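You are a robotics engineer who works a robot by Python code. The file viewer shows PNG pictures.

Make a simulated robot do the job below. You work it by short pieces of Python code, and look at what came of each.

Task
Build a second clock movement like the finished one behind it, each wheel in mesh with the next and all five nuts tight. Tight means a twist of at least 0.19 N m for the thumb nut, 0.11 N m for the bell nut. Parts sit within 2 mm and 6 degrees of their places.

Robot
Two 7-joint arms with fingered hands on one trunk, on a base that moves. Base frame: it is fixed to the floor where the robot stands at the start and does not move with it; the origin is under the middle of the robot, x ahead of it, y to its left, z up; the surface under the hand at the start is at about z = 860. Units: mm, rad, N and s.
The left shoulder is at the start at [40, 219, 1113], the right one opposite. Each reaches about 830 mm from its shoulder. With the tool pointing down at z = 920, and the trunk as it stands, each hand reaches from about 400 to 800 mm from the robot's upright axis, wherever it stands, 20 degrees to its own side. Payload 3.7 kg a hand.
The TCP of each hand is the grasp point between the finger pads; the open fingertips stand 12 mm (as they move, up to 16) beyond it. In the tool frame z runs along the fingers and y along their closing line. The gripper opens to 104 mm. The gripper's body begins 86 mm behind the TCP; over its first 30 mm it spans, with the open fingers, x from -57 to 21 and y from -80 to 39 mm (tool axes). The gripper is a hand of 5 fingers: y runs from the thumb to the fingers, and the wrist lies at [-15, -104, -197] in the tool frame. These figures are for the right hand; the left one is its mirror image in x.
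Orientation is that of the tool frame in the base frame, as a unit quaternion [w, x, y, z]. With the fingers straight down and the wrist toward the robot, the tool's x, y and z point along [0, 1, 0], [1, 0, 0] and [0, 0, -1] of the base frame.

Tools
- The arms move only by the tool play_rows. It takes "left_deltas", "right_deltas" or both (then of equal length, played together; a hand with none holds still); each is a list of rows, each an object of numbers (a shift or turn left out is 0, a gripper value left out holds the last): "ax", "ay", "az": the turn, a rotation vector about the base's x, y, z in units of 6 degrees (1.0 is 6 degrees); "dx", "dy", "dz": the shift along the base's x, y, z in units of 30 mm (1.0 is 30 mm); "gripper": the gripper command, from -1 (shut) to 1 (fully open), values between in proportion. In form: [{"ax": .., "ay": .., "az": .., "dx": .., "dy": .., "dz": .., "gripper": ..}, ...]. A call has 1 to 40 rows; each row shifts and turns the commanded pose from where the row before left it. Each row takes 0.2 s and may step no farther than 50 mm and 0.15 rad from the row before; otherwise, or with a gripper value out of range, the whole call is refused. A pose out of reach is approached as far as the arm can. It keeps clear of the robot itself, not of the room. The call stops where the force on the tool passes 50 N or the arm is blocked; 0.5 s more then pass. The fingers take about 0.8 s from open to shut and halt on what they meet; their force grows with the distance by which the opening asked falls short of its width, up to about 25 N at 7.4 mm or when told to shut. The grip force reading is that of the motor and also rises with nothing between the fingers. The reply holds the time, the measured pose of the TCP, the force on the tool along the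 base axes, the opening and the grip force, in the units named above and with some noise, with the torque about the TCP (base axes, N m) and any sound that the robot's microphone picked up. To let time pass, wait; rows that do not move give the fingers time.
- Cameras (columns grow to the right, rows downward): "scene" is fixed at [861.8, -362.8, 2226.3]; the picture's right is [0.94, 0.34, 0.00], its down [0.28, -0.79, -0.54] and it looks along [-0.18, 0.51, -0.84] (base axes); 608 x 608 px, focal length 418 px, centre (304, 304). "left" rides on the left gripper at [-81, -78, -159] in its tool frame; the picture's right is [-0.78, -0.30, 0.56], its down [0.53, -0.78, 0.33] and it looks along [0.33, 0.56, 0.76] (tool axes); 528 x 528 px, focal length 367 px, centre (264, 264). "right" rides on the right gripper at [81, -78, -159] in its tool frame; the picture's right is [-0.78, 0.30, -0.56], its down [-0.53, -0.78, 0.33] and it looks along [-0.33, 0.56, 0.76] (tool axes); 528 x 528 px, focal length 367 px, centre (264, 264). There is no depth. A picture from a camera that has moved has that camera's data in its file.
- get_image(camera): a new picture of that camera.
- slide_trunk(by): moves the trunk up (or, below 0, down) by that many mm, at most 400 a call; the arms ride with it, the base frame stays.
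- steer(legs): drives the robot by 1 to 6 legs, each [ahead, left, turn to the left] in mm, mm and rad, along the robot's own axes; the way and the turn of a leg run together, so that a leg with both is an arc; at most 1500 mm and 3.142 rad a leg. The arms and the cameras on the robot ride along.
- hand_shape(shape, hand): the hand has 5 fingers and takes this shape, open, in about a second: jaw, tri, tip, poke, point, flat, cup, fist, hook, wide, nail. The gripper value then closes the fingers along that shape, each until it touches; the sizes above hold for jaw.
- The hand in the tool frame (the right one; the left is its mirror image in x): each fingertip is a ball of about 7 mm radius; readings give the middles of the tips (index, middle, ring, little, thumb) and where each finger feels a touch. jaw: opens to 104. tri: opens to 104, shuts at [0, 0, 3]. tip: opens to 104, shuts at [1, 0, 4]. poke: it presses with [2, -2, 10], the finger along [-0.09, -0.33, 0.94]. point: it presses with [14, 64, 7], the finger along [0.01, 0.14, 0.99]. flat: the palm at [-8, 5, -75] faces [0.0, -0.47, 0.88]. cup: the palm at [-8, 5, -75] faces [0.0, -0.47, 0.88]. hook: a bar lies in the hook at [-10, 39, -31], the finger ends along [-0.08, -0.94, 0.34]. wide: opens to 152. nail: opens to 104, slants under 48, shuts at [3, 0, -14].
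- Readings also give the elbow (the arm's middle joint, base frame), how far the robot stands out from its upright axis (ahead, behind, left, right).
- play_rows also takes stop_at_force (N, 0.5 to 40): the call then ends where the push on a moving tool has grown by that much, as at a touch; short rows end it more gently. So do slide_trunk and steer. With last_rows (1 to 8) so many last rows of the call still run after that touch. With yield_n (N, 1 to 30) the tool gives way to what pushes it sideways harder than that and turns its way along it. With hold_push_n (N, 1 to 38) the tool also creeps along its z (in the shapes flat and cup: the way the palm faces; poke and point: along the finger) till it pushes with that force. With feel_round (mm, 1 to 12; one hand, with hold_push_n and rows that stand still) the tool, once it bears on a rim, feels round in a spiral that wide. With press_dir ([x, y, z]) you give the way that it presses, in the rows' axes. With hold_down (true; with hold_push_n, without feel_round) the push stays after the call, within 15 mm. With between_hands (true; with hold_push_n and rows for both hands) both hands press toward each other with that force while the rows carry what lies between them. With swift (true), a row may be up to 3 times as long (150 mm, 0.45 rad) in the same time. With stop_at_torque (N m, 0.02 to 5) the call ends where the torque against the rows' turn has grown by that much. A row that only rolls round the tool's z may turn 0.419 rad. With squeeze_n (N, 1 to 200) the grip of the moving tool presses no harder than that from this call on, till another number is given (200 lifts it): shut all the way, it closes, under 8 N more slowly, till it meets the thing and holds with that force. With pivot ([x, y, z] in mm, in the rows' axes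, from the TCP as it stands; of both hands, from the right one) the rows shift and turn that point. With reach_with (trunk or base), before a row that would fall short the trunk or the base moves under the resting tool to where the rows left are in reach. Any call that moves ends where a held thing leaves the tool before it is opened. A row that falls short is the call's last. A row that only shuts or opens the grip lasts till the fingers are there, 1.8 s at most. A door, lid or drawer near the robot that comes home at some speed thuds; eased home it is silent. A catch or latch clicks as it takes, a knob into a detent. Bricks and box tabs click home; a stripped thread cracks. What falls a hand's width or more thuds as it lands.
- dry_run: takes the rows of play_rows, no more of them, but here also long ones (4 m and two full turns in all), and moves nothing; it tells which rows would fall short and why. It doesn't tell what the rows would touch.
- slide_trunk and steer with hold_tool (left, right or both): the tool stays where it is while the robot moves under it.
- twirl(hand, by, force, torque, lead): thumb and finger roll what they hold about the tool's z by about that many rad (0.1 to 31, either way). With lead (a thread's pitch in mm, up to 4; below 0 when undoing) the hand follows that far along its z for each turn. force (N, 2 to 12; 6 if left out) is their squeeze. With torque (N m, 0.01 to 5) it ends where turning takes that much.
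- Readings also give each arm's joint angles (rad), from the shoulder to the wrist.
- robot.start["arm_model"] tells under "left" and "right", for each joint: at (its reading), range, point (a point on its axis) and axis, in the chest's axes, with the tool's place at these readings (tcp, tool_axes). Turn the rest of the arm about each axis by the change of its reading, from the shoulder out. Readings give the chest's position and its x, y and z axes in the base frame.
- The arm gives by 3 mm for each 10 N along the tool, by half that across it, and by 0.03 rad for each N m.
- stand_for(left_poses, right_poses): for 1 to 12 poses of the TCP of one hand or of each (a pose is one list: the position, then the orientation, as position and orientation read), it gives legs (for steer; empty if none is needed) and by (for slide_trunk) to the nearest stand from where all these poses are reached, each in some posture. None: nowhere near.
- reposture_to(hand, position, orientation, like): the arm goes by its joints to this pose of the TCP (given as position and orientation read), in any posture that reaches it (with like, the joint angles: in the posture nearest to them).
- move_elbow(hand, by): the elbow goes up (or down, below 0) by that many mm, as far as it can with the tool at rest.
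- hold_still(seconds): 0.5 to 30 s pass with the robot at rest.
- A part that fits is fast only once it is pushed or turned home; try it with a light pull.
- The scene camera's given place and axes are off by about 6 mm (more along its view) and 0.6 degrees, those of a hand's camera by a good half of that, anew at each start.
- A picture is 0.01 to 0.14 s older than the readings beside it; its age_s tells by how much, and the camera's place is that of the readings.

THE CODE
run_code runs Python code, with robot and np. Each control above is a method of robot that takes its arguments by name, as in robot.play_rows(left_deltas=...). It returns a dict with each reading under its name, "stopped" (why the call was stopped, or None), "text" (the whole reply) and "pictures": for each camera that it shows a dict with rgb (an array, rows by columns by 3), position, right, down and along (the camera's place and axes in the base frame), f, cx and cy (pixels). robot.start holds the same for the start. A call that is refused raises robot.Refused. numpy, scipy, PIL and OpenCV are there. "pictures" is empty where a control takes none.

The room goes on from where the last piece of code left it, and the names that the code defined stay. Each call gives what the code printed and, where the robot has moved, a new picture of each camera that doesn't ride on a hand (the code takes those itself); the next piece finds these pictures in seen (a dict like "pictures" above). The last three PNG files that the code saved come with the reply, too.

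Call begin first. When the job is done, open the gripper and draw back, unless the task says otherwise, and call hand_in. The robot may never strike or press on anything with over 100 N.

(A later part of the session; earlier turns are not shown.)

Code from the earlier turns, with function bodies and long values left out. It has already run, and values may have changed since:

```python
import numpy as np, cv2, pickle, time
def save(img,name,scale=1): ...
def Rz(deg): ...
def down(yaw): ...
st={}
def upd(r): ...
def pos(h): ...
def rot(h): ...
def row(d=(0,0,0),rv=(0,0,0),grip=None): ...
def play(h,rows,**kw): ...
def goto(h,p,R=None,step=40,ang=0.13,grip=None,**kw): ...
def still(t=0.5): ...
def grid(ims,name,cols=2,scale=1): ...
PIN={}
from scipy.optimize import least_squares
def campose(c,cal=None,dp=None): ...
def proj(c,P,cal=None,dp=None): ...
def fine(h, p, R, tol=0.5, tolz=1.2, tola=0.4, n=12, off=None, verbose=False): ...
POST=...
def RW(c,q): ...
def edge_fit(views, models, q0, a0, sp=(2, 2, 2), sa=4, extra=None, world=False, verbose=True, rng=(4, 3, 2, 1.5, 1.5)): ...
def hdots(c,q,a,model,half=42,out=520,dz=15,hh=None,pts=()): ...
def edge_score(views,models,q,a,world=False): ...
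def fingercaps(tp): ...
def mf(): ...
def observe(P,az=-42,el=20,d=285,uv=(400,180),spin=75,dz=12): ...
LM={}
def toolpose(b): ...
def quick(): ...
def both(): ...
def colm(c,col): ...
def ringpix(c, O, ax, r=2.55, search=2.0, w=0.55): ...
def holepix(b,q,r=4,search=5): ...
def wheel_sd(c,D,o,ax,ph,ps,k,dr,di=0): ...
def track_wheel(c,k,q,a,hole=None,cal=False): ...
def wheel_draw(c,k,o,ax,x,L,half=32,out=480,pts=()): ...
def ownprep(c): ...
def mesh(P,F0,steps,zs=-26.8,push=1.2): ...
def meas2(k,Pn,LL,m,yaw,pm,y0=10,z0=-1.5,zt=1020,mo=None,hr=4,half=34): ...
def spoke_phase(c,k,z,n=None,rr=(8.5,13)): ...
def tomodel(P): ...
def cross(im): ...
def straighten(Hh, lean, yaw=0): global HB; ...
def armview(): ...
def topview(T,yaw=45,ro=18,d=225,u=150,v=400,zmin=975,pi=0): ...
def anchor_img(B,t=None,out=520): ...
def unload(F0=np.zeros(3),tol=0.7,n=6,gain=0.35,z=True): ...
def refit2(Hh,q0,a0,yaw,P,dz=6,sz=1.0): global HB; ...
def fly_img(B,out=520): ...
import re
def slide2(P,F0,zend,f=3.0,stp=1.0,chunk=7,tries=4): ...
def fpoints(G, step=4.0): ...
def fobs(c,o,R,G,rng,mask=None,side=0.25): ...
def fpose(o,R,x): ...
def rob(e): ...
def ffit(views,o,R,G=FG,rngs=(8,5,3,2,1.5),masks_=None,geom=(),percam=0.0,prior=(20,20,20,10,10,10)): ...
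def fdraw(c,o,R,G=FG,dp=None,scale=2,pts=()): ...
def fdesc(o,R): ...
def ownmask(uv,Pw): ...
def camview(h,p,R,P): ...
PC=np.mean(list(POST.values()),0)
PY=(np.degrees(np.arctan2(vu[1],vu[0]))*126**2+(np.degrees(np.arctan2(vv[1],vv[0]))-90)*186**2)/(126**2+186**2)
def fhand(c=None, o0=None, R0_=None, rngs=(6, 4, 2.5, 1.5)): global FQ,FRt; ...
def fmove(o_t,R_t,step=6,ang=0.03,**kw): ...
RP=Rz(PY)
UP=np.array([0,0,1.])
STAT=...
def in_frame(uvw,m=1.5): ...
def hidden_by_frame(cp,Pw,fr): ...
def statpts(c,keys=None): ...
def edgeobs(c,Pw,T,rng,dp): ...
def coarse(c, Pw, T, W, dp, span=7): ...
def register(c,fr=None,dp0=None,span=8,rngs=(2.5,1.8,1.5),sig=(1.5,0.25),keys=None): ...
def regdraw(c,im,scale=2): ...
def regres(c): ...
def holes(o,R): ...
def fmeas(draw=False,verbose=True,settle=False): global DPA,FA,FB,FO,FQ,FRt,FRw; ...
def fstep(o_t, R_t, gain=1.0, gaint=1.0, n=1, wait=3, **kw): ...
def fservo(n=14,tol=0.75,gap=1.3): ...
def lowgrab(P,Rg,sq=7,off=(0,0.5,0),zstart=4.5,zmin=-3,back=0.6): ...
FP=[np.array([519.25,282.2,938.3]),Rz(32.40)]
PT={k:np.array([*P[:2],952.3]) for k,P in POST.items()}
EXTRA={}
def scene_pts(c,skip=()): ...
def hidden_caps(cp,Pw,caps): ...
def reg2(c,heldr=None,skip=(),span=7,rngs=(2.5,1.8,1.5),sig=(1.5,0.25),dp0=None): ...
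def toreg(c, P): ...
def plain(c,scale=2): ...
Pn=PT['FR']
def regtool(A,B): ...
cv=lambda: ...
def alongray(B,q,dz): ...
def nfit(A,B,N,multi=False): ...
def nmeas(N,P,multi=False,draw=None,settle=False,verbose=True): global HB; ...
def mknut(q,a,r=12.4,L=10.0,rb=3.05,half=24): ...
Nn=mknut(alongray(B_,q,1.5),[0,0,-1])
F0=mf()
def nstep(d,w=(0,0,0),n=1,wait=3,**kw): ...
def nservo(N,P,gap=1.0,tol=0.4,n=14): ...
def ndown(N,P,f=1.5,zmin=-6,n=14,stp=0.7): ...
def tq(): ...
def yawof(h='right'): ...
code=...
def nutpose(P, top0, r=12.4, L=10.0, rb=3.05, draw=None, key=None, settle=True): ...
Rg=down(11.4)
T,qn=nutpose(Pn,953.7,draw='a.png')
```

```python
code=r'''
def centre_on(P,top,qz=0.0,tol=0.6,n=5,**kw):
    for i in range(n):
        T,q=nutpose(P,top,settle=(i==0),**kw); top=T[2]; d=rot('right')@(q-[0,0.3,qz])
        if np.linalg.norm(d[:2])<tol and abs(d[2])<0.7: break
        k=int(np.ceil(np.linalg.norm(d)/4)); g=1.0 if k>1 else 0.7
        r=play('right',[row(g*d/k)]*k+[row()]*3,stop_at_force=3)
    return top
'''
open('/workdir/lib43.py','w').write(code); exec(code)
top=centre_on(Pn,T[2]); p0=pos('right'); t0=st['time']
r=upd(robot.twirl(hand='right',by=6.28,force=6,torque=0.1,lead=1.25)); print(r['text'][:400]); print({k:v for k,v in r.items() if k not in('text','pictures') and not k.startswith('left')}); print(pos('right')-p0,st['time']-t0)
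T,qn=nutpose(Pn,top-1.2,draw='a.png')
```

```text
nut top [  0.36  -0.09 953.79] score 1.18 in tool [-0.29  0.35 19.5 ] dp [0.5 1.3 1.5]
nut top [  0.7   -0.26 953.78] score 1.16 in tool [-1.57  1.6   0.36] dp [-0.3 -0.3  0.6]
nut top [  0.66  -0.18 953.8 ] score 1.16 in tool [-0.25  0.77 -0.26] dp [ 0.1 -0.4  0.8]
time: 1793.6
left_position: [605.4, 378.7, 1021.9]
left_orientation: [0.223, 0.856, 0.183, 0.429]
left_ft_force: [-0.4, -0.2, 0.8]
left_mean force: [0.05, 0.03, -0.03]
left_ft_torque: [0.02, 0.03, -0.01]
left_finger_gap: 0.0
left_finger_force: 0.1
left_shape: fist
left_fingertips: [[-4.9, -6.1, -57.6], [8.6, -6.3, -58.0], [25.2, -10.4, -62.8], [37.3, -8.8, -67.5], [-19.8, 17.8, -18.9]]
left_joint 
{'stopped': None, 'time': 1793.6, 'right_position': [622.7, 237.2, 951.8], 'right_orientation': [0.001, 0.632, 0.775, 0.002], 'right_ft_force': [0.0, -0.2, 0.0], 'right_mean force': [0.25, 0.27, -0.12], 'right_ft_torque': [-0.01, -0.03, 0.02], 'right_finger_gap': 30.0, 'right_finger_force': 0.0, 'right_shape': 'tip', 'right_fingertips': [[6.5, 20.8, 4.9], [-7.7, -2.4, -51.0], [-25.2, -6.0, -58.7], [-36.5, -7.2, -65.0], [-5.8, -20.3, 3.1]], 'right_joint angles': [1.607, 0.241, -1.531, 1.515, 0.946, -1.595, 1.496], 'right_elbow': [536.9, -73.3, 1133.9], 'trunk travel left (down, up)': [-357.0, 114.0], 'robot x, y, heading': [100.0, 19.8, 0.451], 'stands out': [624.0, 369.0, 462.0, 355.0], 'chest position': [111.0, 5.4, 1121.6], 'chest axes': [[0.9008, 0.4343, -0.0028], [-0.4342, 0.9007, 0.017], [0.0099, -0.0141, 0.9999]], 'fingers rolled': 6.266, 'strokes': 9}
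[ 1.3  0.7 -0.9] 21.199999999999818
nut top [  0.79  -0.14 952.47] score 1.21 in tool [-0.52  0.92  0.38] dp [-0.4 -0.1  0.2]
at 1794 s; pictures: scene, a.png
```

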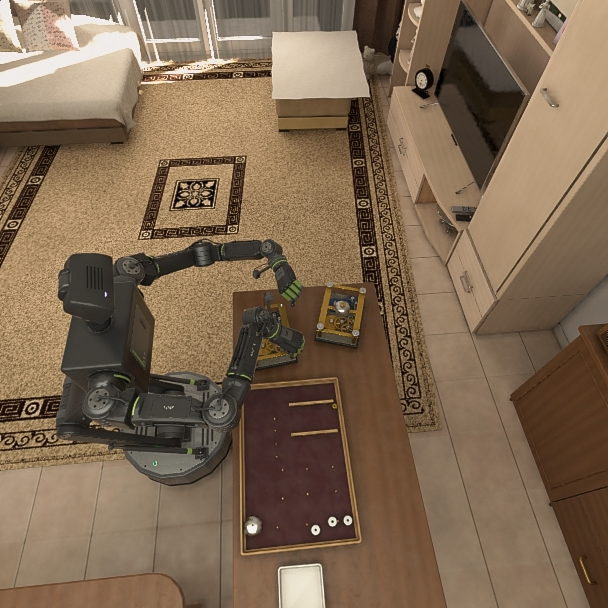

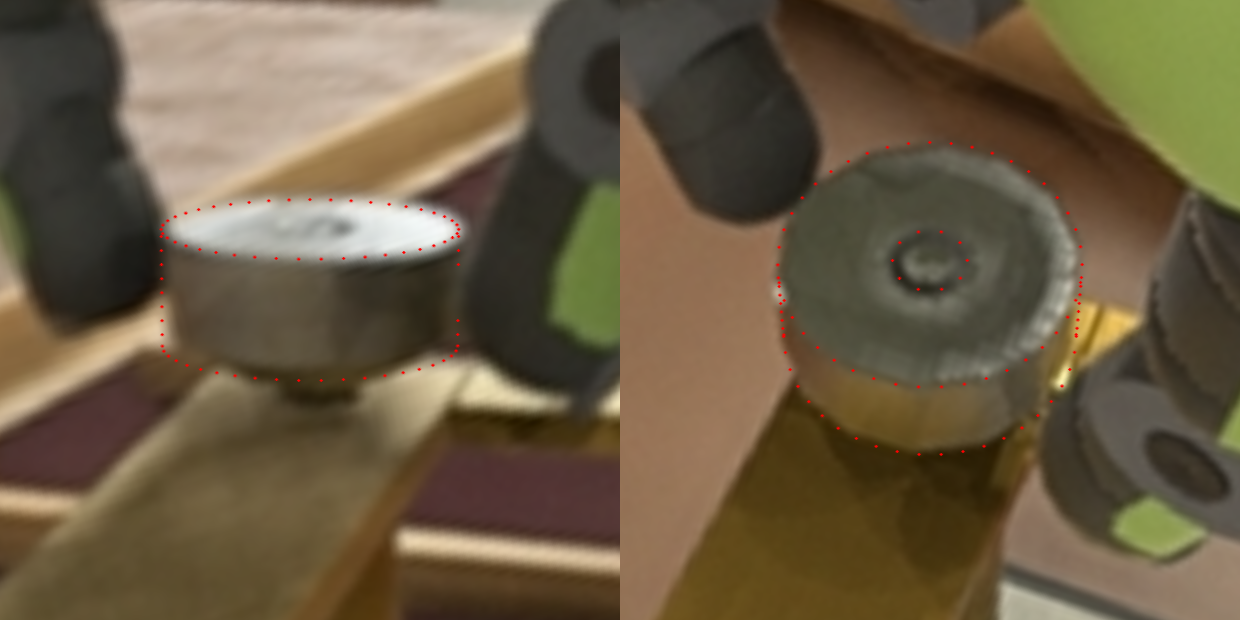

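```python
def tw(by,**kw):
    p0=pos('right'); t0=st['time']; r=upd(robot.twirl(hand='right',by=by,**kw))
    extra={k:v for k,v in r.items() if k not in('text','pictures') and not k.startswith(('left','right_','chest','trunk','robot','stands'))}
    print(extra,'moved',pos('right')-p0,'yaw %.1f'%yawof(),'t %.0f'%(st['time']-t0)); 
    tx=[l for l in r['text'].split('\n') if not re.match(r'(left_|right_|time|chest|trunk|robot x|stands|right joints)',l)]; print(tx); return r
r=tw(16,force=7,torque=0.12,lead=1.3)
T,qn=nutpose(Pn,950.3,draw='a.png')
```

```text
{'stopped': 'the twist at the wrist rose to the torque asked for', 'time': 1845.7, 'fingers rolled': 12.427, 'strokes': 18} moved [ 0.4 -2.6 -1.7] yaw -31.3 t 52
['fingers rolled: 12.427', 'strokes: 18', 'stopped: the twist at the wrist rose to the torque asked for']
nut top [  0.15  -0.78 950.16] score 1.11 in tool [1.47 0.57 0.56] dp [-1.  -1.   0.6]
at 1846 s; pictures: scene, a.png
```

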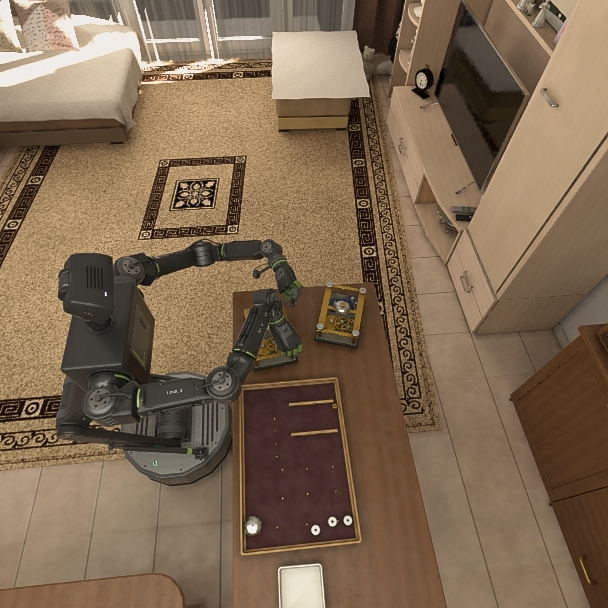

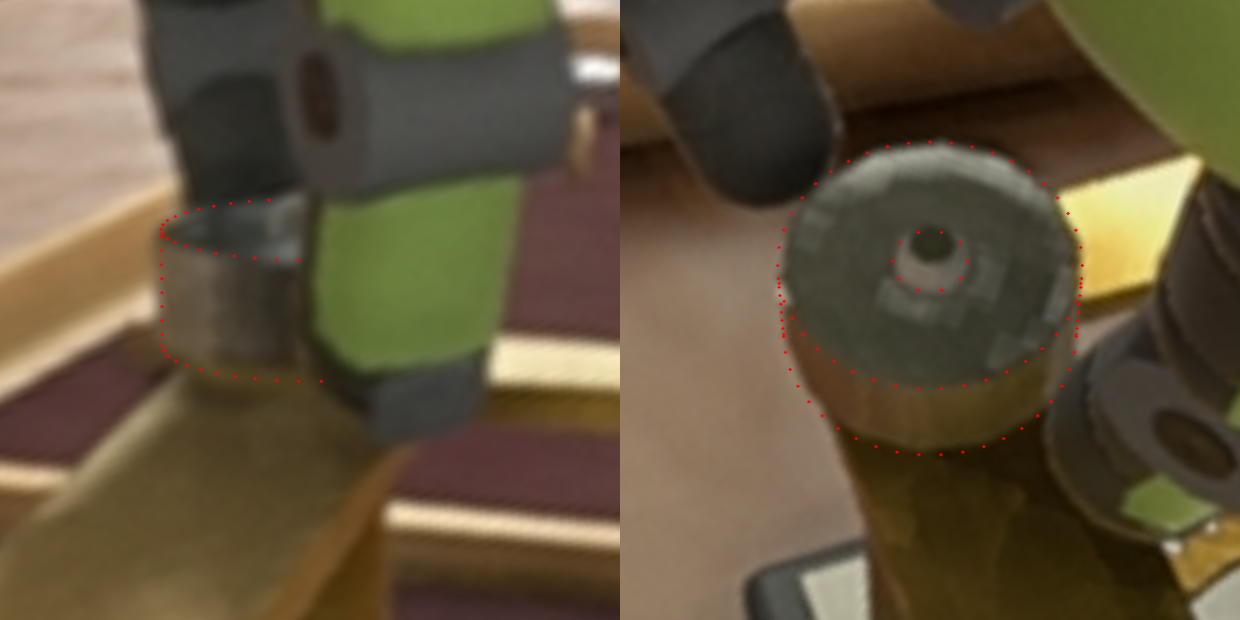

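```python
play('right',[row([0,0,5])]*4,stop_at_force=4); play('right',[row([0,0,10])]*2)
goto('right',[Pn[0],Pn[1],990],down(55),ang=0.1)
upd(robot.hand_shape(shape='tri',hand='right')); play('right',[row(grip=-0.3),row()])
Rg=down(55); goto('right',[Pn[0],Pn[1],968],Rg,step=8)
top=centre_on(Pn,950.2,qz=0.3)
def tqm(n=6):
    T=[];F=[]
    for i in range(n): upd(robot.play_rows(right_deltas=[row()])); T.append(tq()); F.append(st['right_ft_force'])
    return np.mean(T,0),np.mean(F,0)
T0,Ff0=tqm(10); print('zero',T0,Ff0); still(); F0=mf()
play('right',[row(grip=-1),row(),row(),row()],squeeze_n=18); print(st['right_finger_force'],st['right_touch'],mf()-F0,tqm()[0]-T0)
T,qn=nutpose(Pn,950.2,draw='a.png')
```

```text
nut top [  0.36   0.09 950.36] score 1.21 in tool [-0.59 -0.82 17.73] dp [-0.2 -0.   1.3]
nut top [  0.29   0.13 950.48] score 1.19 in tool [0.53 0.76 0.73] dp [-0.2 -0.2  0.8]
nut top [  0.33   0.16 950.43] score 1.19 in tool [-0.22  0.49  1.13] dp [-0.1 -0.1  0.6]
nut top [  0.34   0.08 950.41] score 1.18 in tool [-0.23  0.09  1.02] dp [ 0.3 -1.3  0.8]
nut top [  0.34   0.1  950.43] score 1.19 in tool [-0.29  0.34  0.94] dp [ 0.4 -0.9  0.8]
zero [-0.1   0.09  0.01] [-0.1  -0.86  4.37]
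17.8 [[5.8, 9.9, 4.9], [-8.1, 10.1, 4.3], None, None, [-0.1, -13.9, 3.9]] [-0.29  0.27  0.22] [ 0.05 -0.03  0.02]
nut top [  0.7    0.2  950.44] score 1.17 in tool [-1.14  0.37  0.7 ] dp [-0.1 -0.4  0.7]
at 1870 s; pictures: scene, a.png
```

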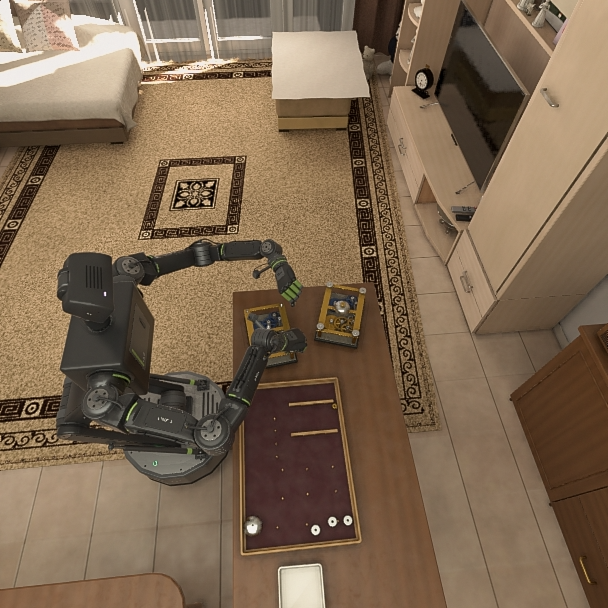

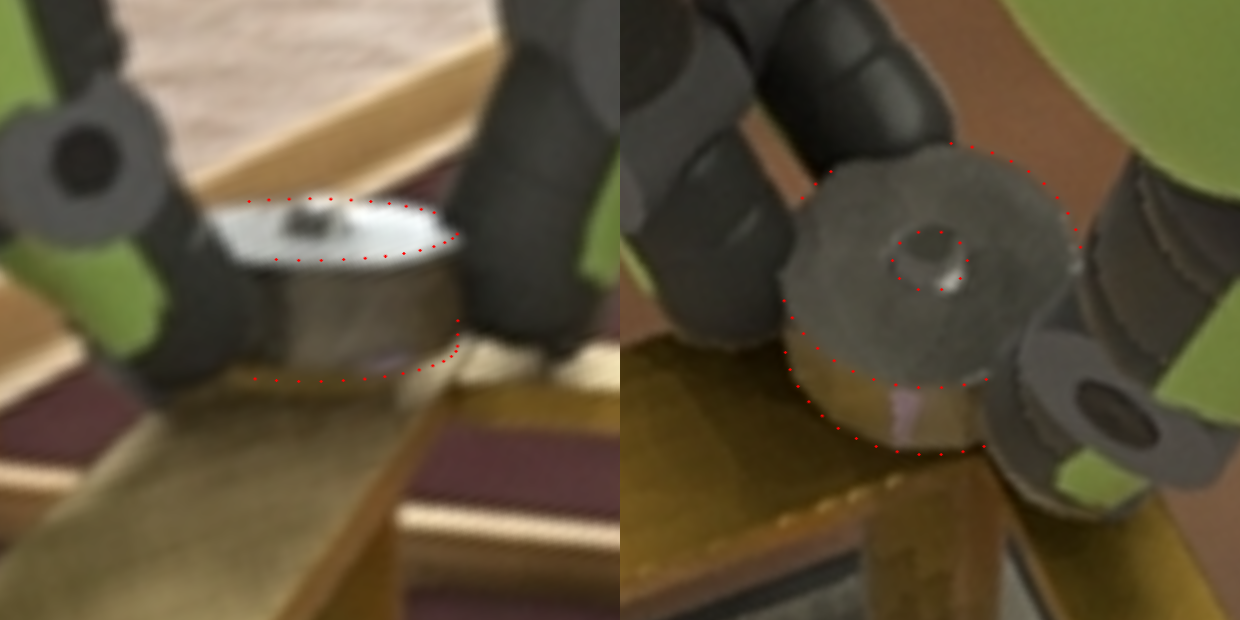

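```python
play('right',[row(grip=-0.35),row()]); 
for i in range(6):
    play('right',[row([0,0,0.6]),row(),row(),row()]); print(pos('right'),mf(),st['right_fingertips'])
    if mf()[2]<0.5: break
play('right',[row([0,0,0.4]),row(),row(),row()])
T,qn=nutpose(Pn,950.4); T0,Ff0=tqm(10); print('zero',T0,Ff0)
play('right',[row(grip=-1),row(),row(),row()],squeeze_n=18); print(st['right_finger_force'],st['right_touch'],mf(),tqm()[0]-T0)
T,qn=nutpose(Pn,950.4,draw='a.png')
```

```text
[622.6 238.3 950.2] [-0.28 -0.36  2.61] [[8.3, 23.5, 3.7], [-9.1, 23.9, 4.3], [-25.0, -7.1, -55.0], [-36.1, -8.3, -60.6], [0.1, -24.9, 2.5]]
[622.4 238.  950.3] [-0.33  0.46  1.07] [[8.3, 23.5, 3.7], [-9.1, 23.9, 4.3], [-25.0, -7.1, -55.0], [-36.1, -8.3, -60.6], [0.1, -24.9, 2.5]]
[622.3 236.4 951.1] [-0.31  0.19  1.83] [[8.3, 23.5, 3.7], [-9.1, 23.9, 4.3], [-25.0, -7.1, -55.0], [-36.1, -8.3, -60.6], [-0.4, -24.0, 4.5]]
[623.5 236.1 948.5] [-0.22  0.03  1.28] [[8.3, 23.5, 3.7], [-9.1, 23.9, 4.3], [-25.0, -7.1, -55.0], [-36.1, -8.3, -60.6], [0.5, -24.3, 2.4]]
[624.6 238.1 950.3] [-0.2   0.05  0.46] [[8.3, 23.5, 3.7], [-9.1, 23.9, 4.3], [-25.0, -7.1, -55.0], [-36.1, -8.3, -60.6], [0.5, -24.3, 2.4]]
nut top [  0.26   0.14 950.56] score 1.21 in tool [-0.15 -1.02  1.99] dp [-0.2 -0.1  1. ]
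zero [-0.01  0.01 -0.  ] [ 0.05  0.27 -0.13]
18.7 [[7.0, 8.8, 3.5], [-7.1, 8.7, 4.0], None, None, [-0.5, -14.1, 3.0]] [-0.68 -0.59  0.03] [-0.01 -0.01 -0.01]
nut top [  0.74   0.24 950.58] score 1.16 in tool [-0.42 -0.27  1.64] dp [-0.3 -0.2  1. ]
at 1885 s; pictures: scene, a.png
```

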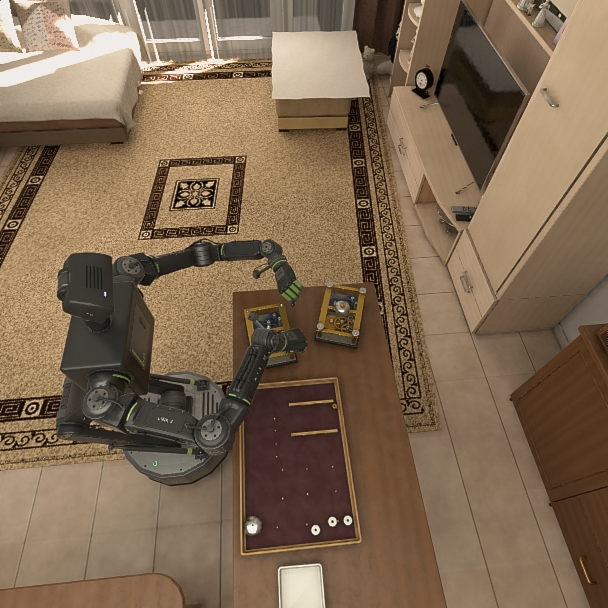

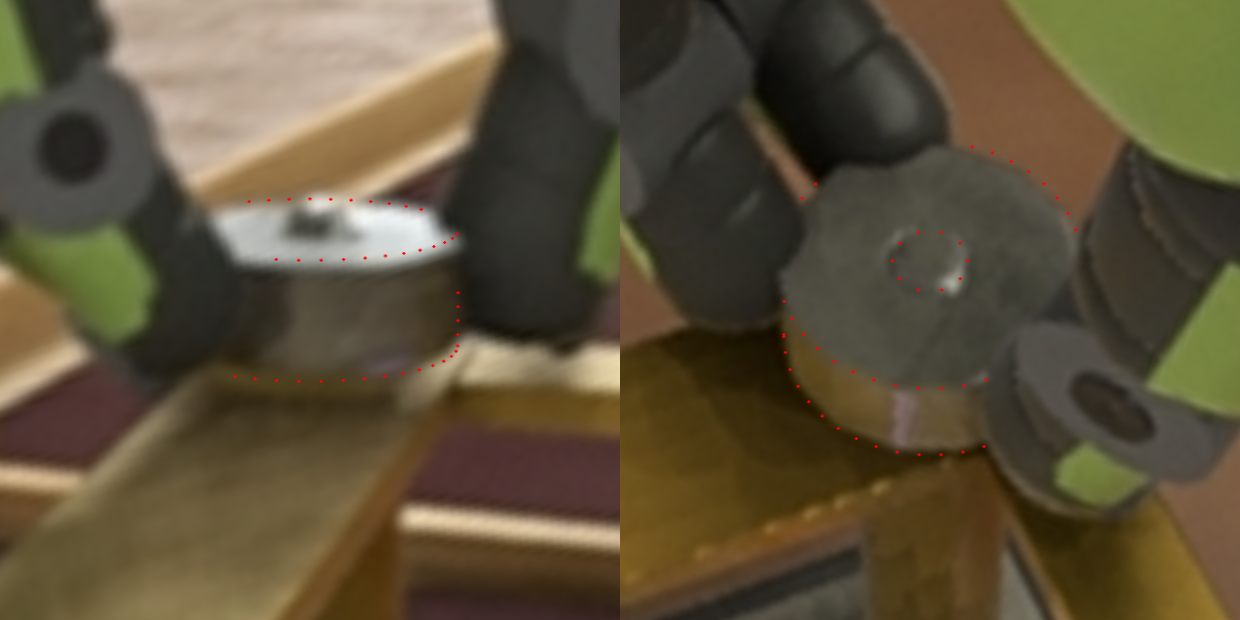

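```python
code=r'''
def nutangle(c,T,r=12.3,nside=12):
    # phase of the corners of the nut's top face, degrees modulo 360/nside
    th=np.radians(np.arange(0,360,2.0)); d=np.c_[np.cos(th),np.sin(th),0*th]; P=T+r*d-[0,0,0.3]; Tn=np.cross(UP,d); cp=campose(c)[0]
    caps=[(RW(c,u),RW(c,v),rr-0.3) for u,v,rr in fingercaps(c['rt'])]
    k=~hidden_caps(cp,T+(r+1.0)*d,caps); uv,n,w=edgeobs(c,P[k],Tn[k],2.0,None); J=((proj(c,P[k]+d[k])-proj(c,P[k]))*n).sum(1); dr=((uv-proj(c,P[k]))*n).sum(1)/J; t=th[k]
    M=np.c_[np.ones(len(t)),np.cos(t),np.sin(t),np.cos(2*t),np.sin(2*t),np.cos(nside*t),np.sin(nside*t)]; ww=w.copy()
    for it in range(5):
        x=np.linalg.solve(M.T@(M*ww[:,None])+1e-2*np.eye(7),M.T@(ww*dr)); e=dr-M@x; ww=w/(1+(e/0.2)**2)
    return round(float(np.degrees(np.arctan2(x[6],x[5]))/nside%(360/nside)),1),round(float(np.hypot(x[5],x[6])),2)
def tighten(P,top,target,stp=3.0,nmax=16,r=12.4,L=10.0,rb=3.05,T0=np.zeros(3),ang=True):
    F=np.zeros(3); log=[]
    for i in range(nmax):
        cor=np.clip(F*[0.25,0.25,0.15],-0.5,0.5)
        rr=play('right',[row(cor/2,[0,0,np.radians(-stp/2)])]*2+[row()]*2)
        T_,F=tqm(4); tz=(T_-T0)[2]; s=''
        if ang:
            A,B=quick(); qt=B['rR'].T@(np.array([P[0],P[1],top])-B['rp']); reg2(B,(qt+[0,0,3],qt+[0,0,L-3],r+2.5)); s=nutangle(B,np.array([P[0],P[1],top]),r-0.1)
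        print('yaw %.1f Tz %.3f'%(yawof(),tz),'F',F,'gf',st['right_finger_force'],s); log.append(tz)
        if tz>target or rr['stopped']: break
    return log
'''
open('/workdir/lib44.py','w').write(code); exec(code)
Pq=Pn+[0.4,0.15,0]
log=tighten(Pq,950.4,0.25,nmax=14)
```

```text
yaw 52.4 Tz 0.060 F [-1.77 -0.4   0.25] gf 18.2 (26.2, 0.11)
yaw 49.4 Tz 0.107 F [-0.42 -1.55 -0.53] gf 18.1 (26.1, 0.06)
yaw 46.6 Tz 0.170 F [ 0.93 -2.22 -0.05] gf 18.6 (22.0, 0.04)
yaw 43.6 Tz 0.110 F [-0.2   2.9  -0.07] gf 17.8 (23.5, 0.04)
yaw 40.3 Tz 0.085 F [-1.58  3.53  0.25] gf 18.0 (16.2, 0.05)
yaw 37.3 Tz 0.068 F [0.12 4.3  0.3 ] gf 17.8 (3.4, 0.03)
yaw 34.6 Tz 0.203 F [-1.18  4.32  0.  ] gf 18.2 (29.6, 0.08)
yaw 31.8 Tz 0.212 F [-1.58  3.65 -0.4 ] gf 17.8 (28.6, 0.1)
yaw 28.4 Tz 0.240 F [-0.07  2.83  0.05] gf 17.8 (23.6, 0.09)
yaw 25.6 Tz 0.205 F [ 0.55  2.48 -0.45] gf 17.9 (20.8, 0.1)
yaw 22.4 Tz 0.195 F [1.35 2.3  0.08] gf 18.4 (20.3, 0.12)
yaw 19.5 Tz 0.232 F [ 2.    1.83 -0.28] gf 18.4 (22.1, 0.12)
yaw 16.3 Tz 0.065 F [ 8.18  9.38 -1.05] gf 18.0 (16.7, 0.04)
yaw 13.5 Tz 0.095 F [7.52 8.85 0.15] gf 17.8 (20.3, 0.08)
at 1918 s; pictures: scene
```

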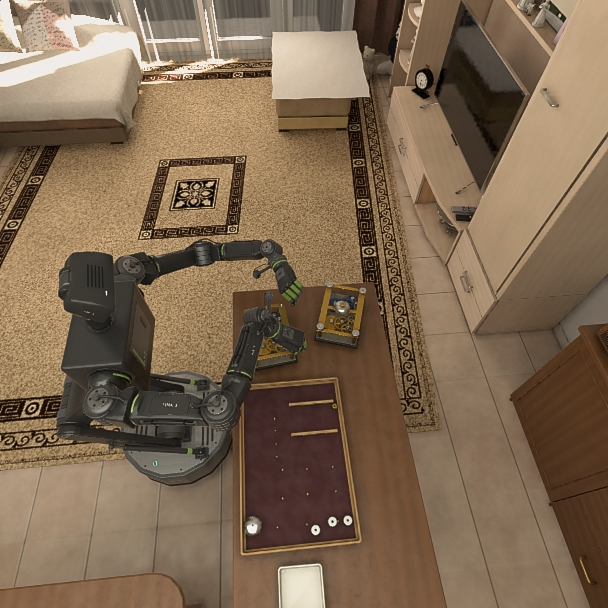

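```python
print(st['right_fingertips'],st['right_touch'],st['right_finger_gap'])
T,qn=nutpose(Pn,950.4,draw='a.png')
play('right',[row(grip=-0.3),row(),row()]); print(mf(),st['right_fingertips'])
play('right',[row([0,0,4])]*4,stop_at_force=4)
T,qn=nutpose(Pn,950.4,draw='b.png')
```

```text
[[8.2, 8.3, 4.7], [-9.7, 11.8, 5.7], [-24.8, -4.8, -66.0], [-37.1, -5.0, -70.1], [11.0, 1.2, -2.0]] [None, [-9.0, 8.3, 4.7], None, None, None] 5.0
nut top [  0.48  -0.19 951.02] score 1.07 in tool [-5.95 -3.14  2.99] dp [-0.3  0.7  0.3]
[ 1.97  2.05 -0.54] [[9.0, 25.5, 2.8], [-9.5, 25.0, 3.9], [-24.8, -7.0, -56.6], [-36.0, -7.6, -61.7], [0.3, -26.1, 3.5]]
nut top [  0.35  -0.57 949.92] score 1.12 in tool [-4.99 -1.81 18.71] dp [0.5 0.7 1.3]
at 1922 s; pictures: scene, a.png, b.png
```

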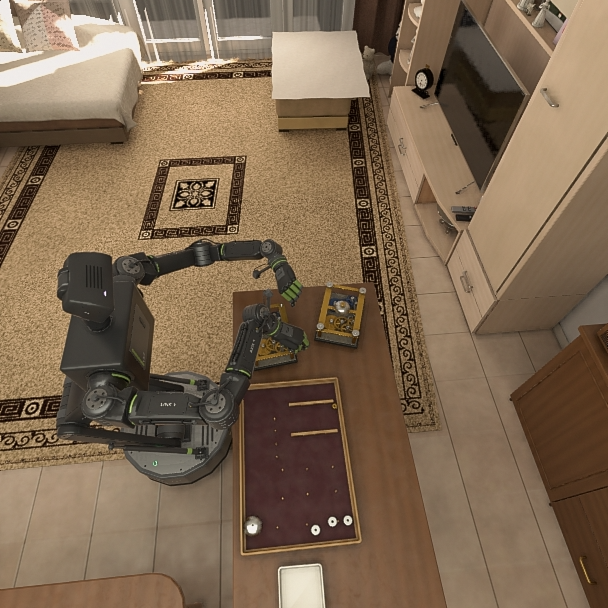

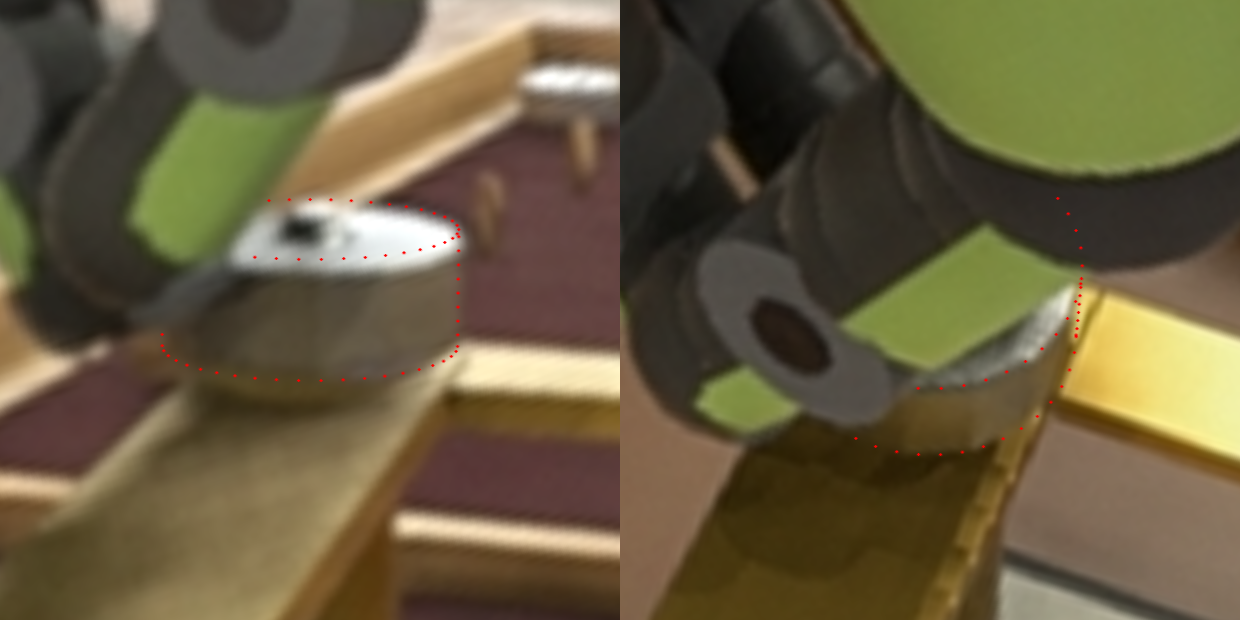

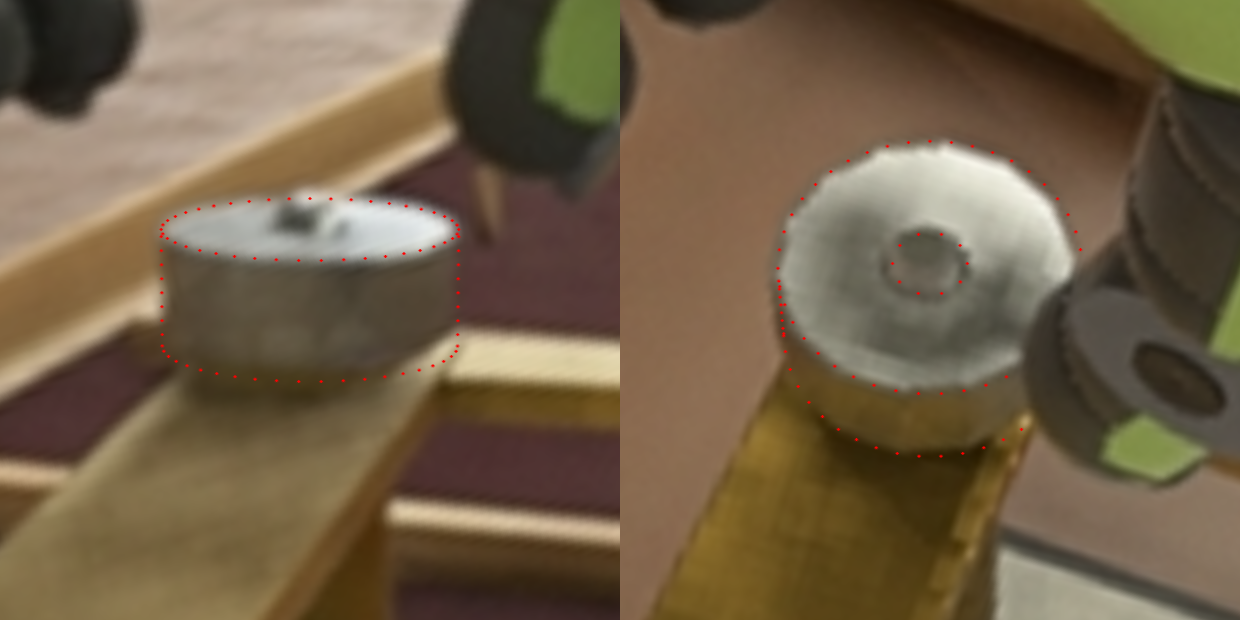

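```python
observe(Pn,az=-45,el=10,d=390,dz=8,spin=75)
play('right',[row([0,0,10])]*2)
upd(robot.hand_shape(shape='tip',hand='right')); play('right',[row(grip=-0.33),row()],squeeze_n=200)
Rg=down(12); goto('right',[Pn[0],Pn[1],970],Rg,step=8)
top=centre_on(Pn,950.2,qz=0.3); still(); print(mf())
A_,B_=both(); reg2(B_); a0=B_; print(nutangle(B_,np.array([*Pq[:2],950.2])))
r=tw(1.5,force=12,torque=0.26,lead=1.3); print(mf(),tq())
T,qn=nutpose(Pn,950.2,draw='a.png')
```

```text
observer [ 675.  181. 1039.] minz 999 posts 87 axis 198 every row is in reach
nut top [  0.46  -0.5  949.82] score 1.17 in tool [-2.25  1.1  21.99] dp [ 0.5 -0.4  1.2]
nut top [  0.83  -0.17 949.71] score 1.16 in tool [ 0.58 -0.55  1.47] dp [-0.1 -0.6  0.3]
nut top [  0.96  -0.27 949.66] score 1.15 in tool [-0.02  0.71  0.04] dp [0.4 0.5 0.2]
[-0.01 -0.01 -0.01]
(6.3, 0.04)
{'stopped': None, 'time': 1950.8, 'fingers rolled': 1.501, 'strokes': 3} moved [0.5 1.5 0.7] yaw -26.8 t 17
['fingers rolled: 1.501', 'strokes: 3']
[1.5  1.12 1.37] [ 0.02  0.04 -0.01]
nut top [  0.32  -2.79 950.01] score 1.29 in tool [-4.6   0.26 -0.17] dp [ 1.5  0.1 -0.9]
at 1951 s; pictures: scene, a.png
```

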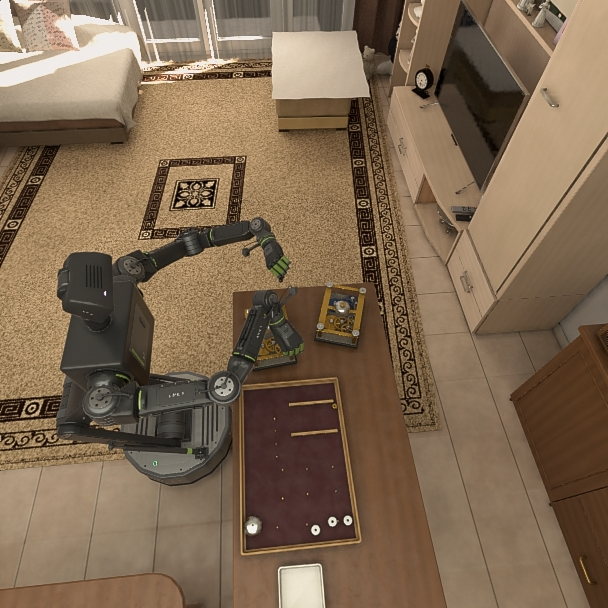

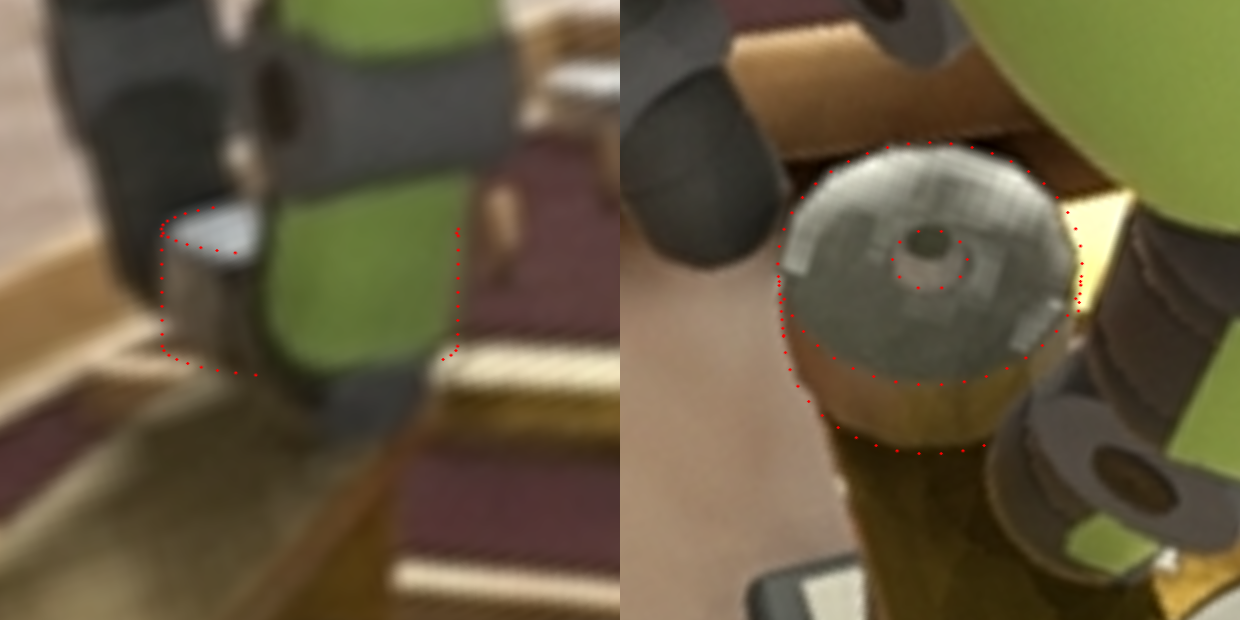

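```python
play('right',[row(grip=-0.25),row()]); play('right',[row([0,0,4])]*5,stop_at_force=4); play('right',[row([0,0,10])]*2)
goto('right',[Pn[0],Pn[1],1000],down(85),ang=0.1); A_,B_=both()
EXTRA['FR']=(np.array([*Pq[:2],950.2]),[(12.3,0,10,'tl')])
print(reg2(B_),regres(B_)); print(reg2(A_),regres(A_))
save(regdraw(B_,plain(B_)),'a.png')
```

```text
[ 1.6   2.17 -0.29 -0.05 -0.26  0.92] {'fr': [0.18, 0.1], 'FL': [-0.03, -0.35], 'FR': [-0.28, -0.22], 'sFL': [0.62, 0.15]}
[-1.96 -0.23 -0.39 -0.12 -0.06  0.22] {'fr': [-0.29, -0.28], 'FL': [0.32, -0.18], 'NR': [0.06, 0.03], 'FR': [-0.89, -0.63]}
at 1961 s; pictures: scene, a.png
```

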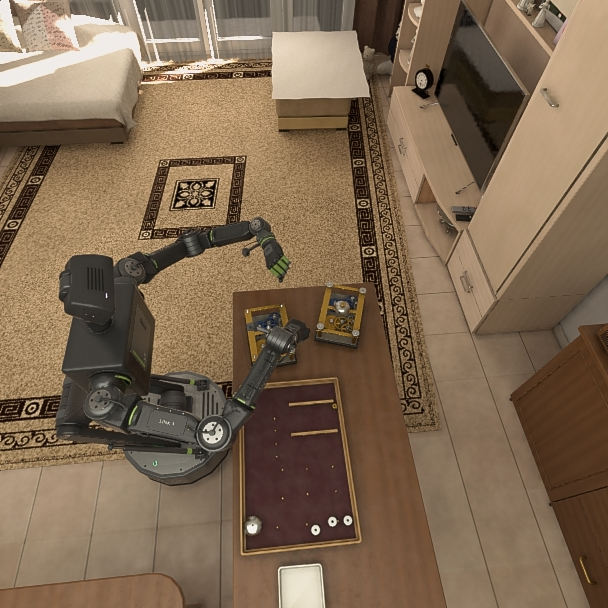

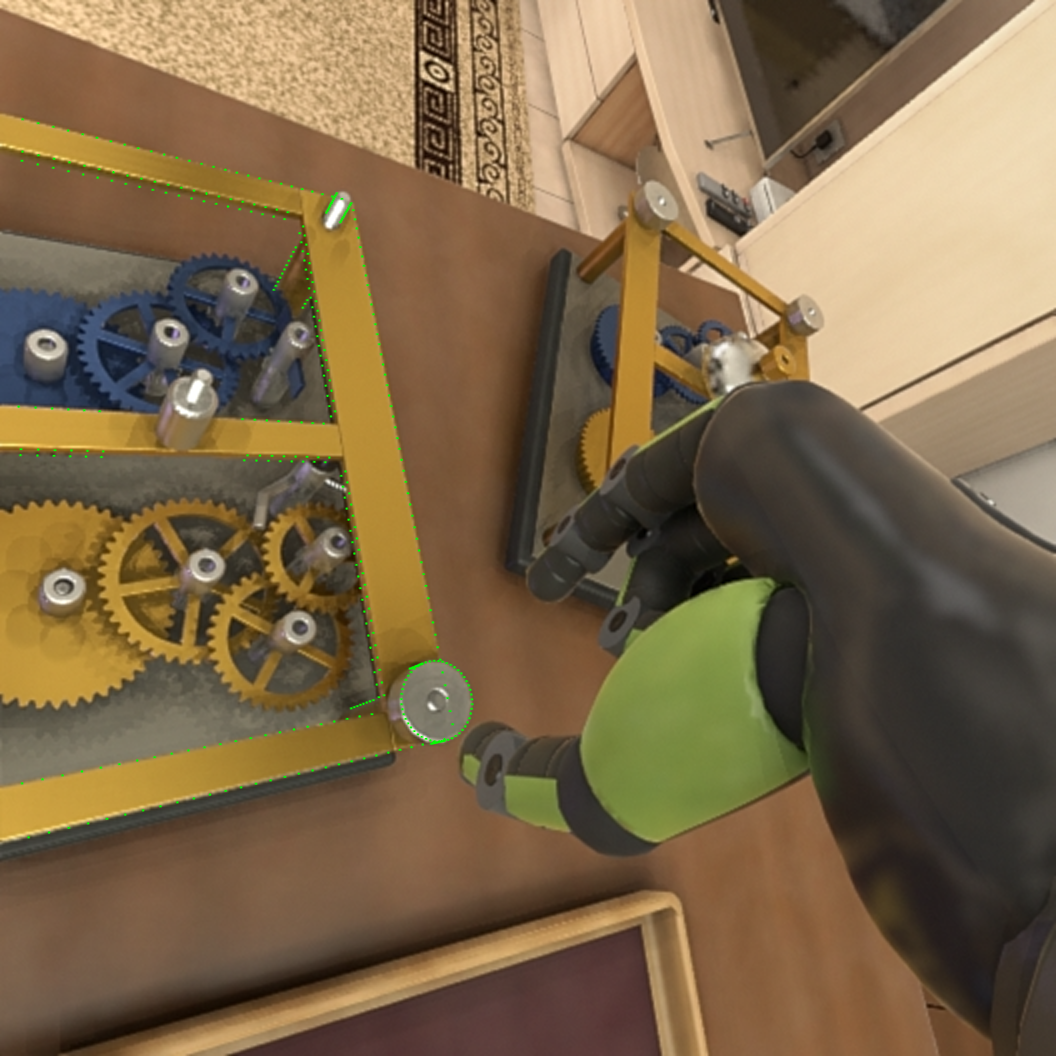

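```python
code=r'''
def moveplate(d,yaw):
    global PC,PY,RP
    R=Rz(yaw); c=PC.copy(); f=lambda P:c+R@(np.asarray(P,float)-c)+[d[0],d[1],0]
    FP[0]=f(FP[0]); FP[1]=R@FP[1]
    for D in(PT,POST):
        for k in D: D[k]=f(D[k])
    for k in PIN: PIN[k]=f(PIN[k])
    for k in LM: LM[k]=(f(LM[k][0]),)+tuple(LM[k][1:])
    for D in(STAT,EXTRA):
        for k in D: D[k]=(f(D[k][0]),D[k][1])
    PC=f(PC); PY+=yaw; RP=Rz(PY)
def replate(views,n=2,heldr=None):
    for it in range(n):
        for c in views: reg2(c,heldr,sig=(4,1.0),span=9)
        def f(x):
            out=[]; R=Rz(x[2])
            for i,c in enumerate(views):
                Pk,K,uv,nn,w=c['_reg']; dp=x[3+6*i:9+6*i]; P=PC+(Pk-PC)@R.T+[x[0],x[1],0]
                out+=[0.5*w*rob(((proj(c,P,dp=dp)-uv)*nn).sum(1)/0.6),dp[:3]/0.6*3,dp[3:]/0.12*3]
            return np.concatenate(out)
        x=least_squares(f,np.zeros(3+6*len(views))).x; print('plate moved',x[:3],'cams',x[3:].reshape(-1,6).round(1).tolist()); moveplate(x[:2],x[2])
'''
open('/workdir/lib45.py','w').write(code); exec(code)
B1_=B_; goto('right',[Pn[0]-30,Pn[1]+10,1020],down(60),ang=0.1); A_,B_=both()
replate([B1_,B_,A_]); Pn=PT['FR']; print(PT,PC,PY)
print(reg2(B_),regres(B_)); save(regdraw(B_,plain(B_)),'a.png')
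```

```text
plate moved [-0.28 -1.44 -1.03] cams [[0.3, 0.2, -0.2, -0.0, -0.1, -0.0], [0.1, 0.1, 0.1, 0.0, -0.0, -0.0], [-0.4, -0.3, 0.1, -0.1, 0.0, -0.1]]
plate moved [ 0.22 -0.2  -0.11] cams [[0.4, 0.1, -0.2, -0.0, -0.1, -0.1], [-0.0, -0.0, 0.0, -0.0, 0.0, 0.1], [-0.4, -0.1, 0.2, -0.0, -0.0, -0.1]]
{'FR': array([621.37, 233.94, 953.  ]), 'FL': array([525.32, 393.  , 953.  ]), 'NL': array([417.82, 327.7 , 953.  ]), 'NR': array([513.98, 169.06, 953.  ])} [519.69 281.   952.  ] 31.23262382349157
[ 0.51  0.04  0.37 -0.07  0.11  0.16] {'fr': [0.01, 0.05], 'FL': [-0.31, -0.91], 'NR': [0.01, 0.01], 'FR': [0.03, -0.22], 'sFR': [0.35, -0.33], 'sFL': [0.46, -0.02]}
at 1963 s; pictures: scene, a.png
```

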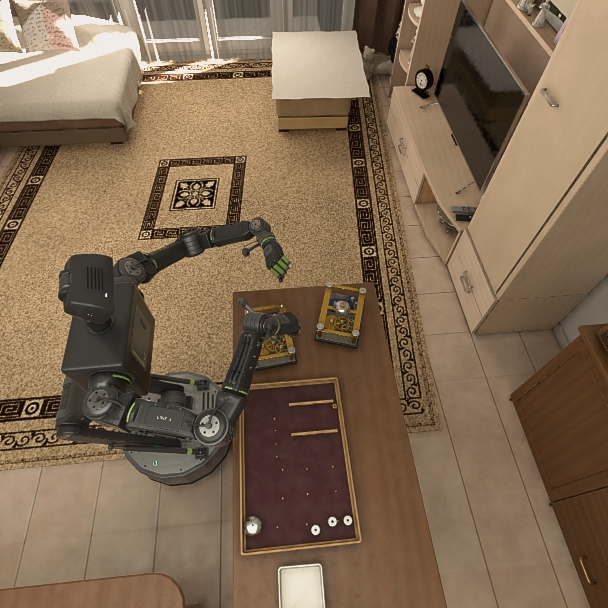

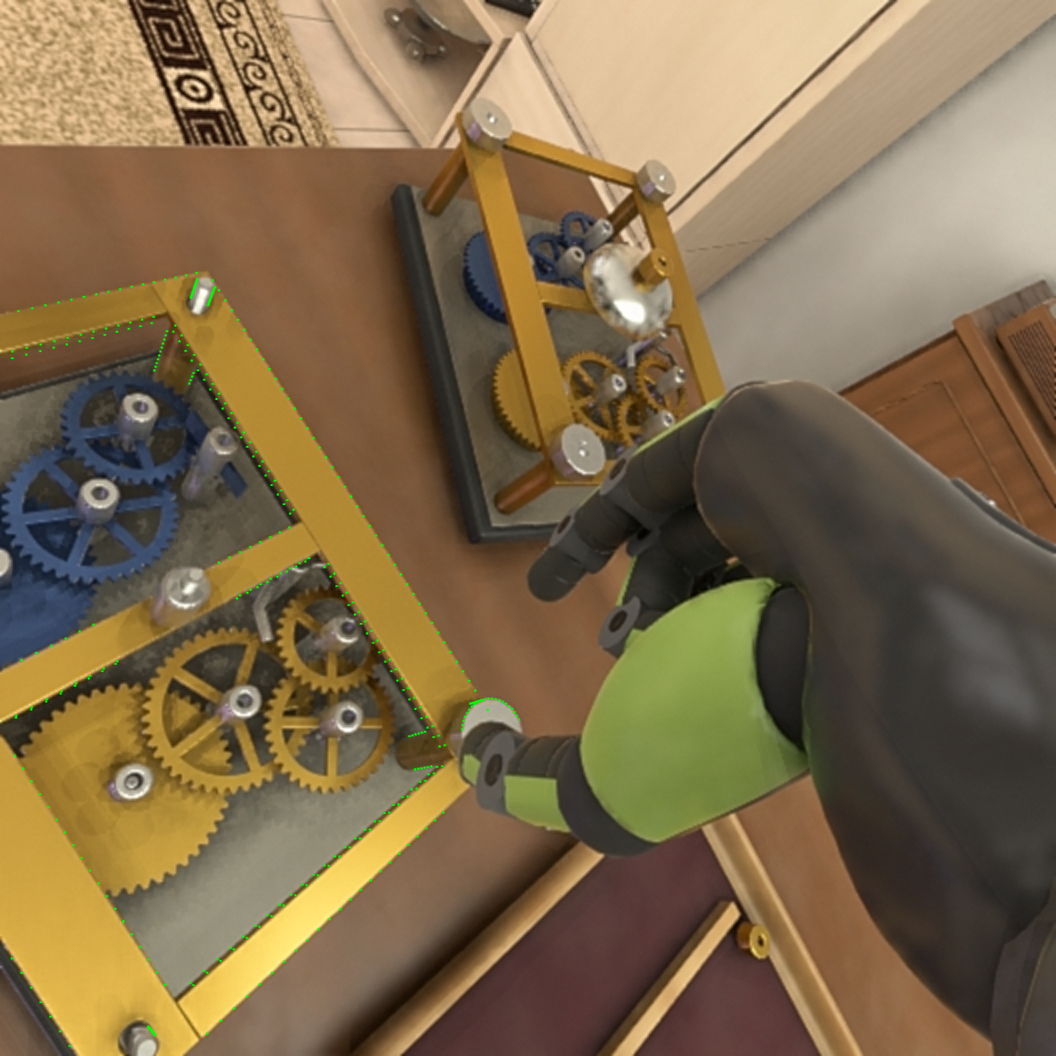

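```python
code=r'''
def tighten2(target,stp=2.5,nmax=12,T0=np.zeros(3),fmax=6.5,follow=0.0,hold=6):
    log=[]; F=np.zeros(3)
    for i in range(nmax):
        rr=play('right',[row(np.clip(F*follow,-.3,.3)*[1,1,0],[0,0,np.radians(-stp)])]+[row()]*2)
        T_,F=tqm(3); tz=(T_-T0)[2]; ft=np.array(st['right_fingertips'])
        print('yaw %.1f Tz %.3f'%(yawof(),tz),'Txy',(T_-T0)[:2],'Ftool',rot('right').T@F,'gf',st['right_finger_force'],ft[[0,1,4]].tolist()); log.append(tz)
        if rr['stopped'] or np.linalg.norm(F[:2])>fmax: break
        if tz>target:
            T_,F=tqm(hold); print('  held Tz %.3f'%(T_-T0)[2],F,st['right_touch']); log.append((T_-T0)[2])
            if (T_-T0)[2]>target-0.015: break
    return log
def letgo(g=-0.3,up=40):
    play('right',[row(grip=g),row()]); play('right',[row([0,0,4])]*5,stop_at_force=4); play('right',[row([0,0,(up-20)/2])]*2)
'''
open('/workdir/lib46.py','w').write(code); exec(code)
goto('right',[Pn[0],Pn[1],1000],down(12),ang=0.1)
upd(robot.hand_shape(shape='tri',hand='right')); play('right',[row(grip=-0.36),row()])
goto('right',[Pn[0],Pn[1],968],down(12),step=8); ex=EXTRA.pop('FR'); EXTRA['FR']=(ex[0],[(1,0,1,'l')])
top=centre_on(Pn,950.0,qz=0.2); T0,Ff0=tqm(8); print('zero',T0,Ff0)
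if Ff0[2]<0.6:
    play('right',[row(grip=-1),row(),row(),row()],squeeze_n=22); print(st['right_finger_force'],st['right_touch'],st['right_fingertips'],mf())
    T,qn=nutpose(Pn,950.0,draw='a.png')
```

```text
nut top [  0.81  -0.52 949.83] score 1.20 in tool [-1.45  2.36 18.13] dp [-0.8 -0.8  1. ]
nut top [  0.76  -0.33 949.75] score 1.19 in tool [-0.56 -0.59  1.26] dp [-0.1  0.5  1.1]
nut top [  0.78  -0.34 949.71] score 1.16 in tool [-0.15 -0.17  0.69] dp [0.  0.4 1. ]
zero [-0.01  0.    0.02] [0.14 0.14 0.21]
16.3 [[7.1, 8.6, 2.8], [-8.0, 11.7, 12.4], None, None, [-1.5, -14.1, 3.0]] [[8.8, 12.0, 3.1], [-7.8, 14.8, 3.2], [-24.7, -6.0, -65.0], [-36.4, -6.8, -69.9], [-0.5, -17.9, 2.5]] [-0.43  0.72  0.2 ]
nut top [  0.48  -0.18 950.21] score 1.19 in tool [-0.89 -0.21  0.39] dp [-0.7 -1.2  0.1]
at 1978 s; pictures: scene, a.png
```

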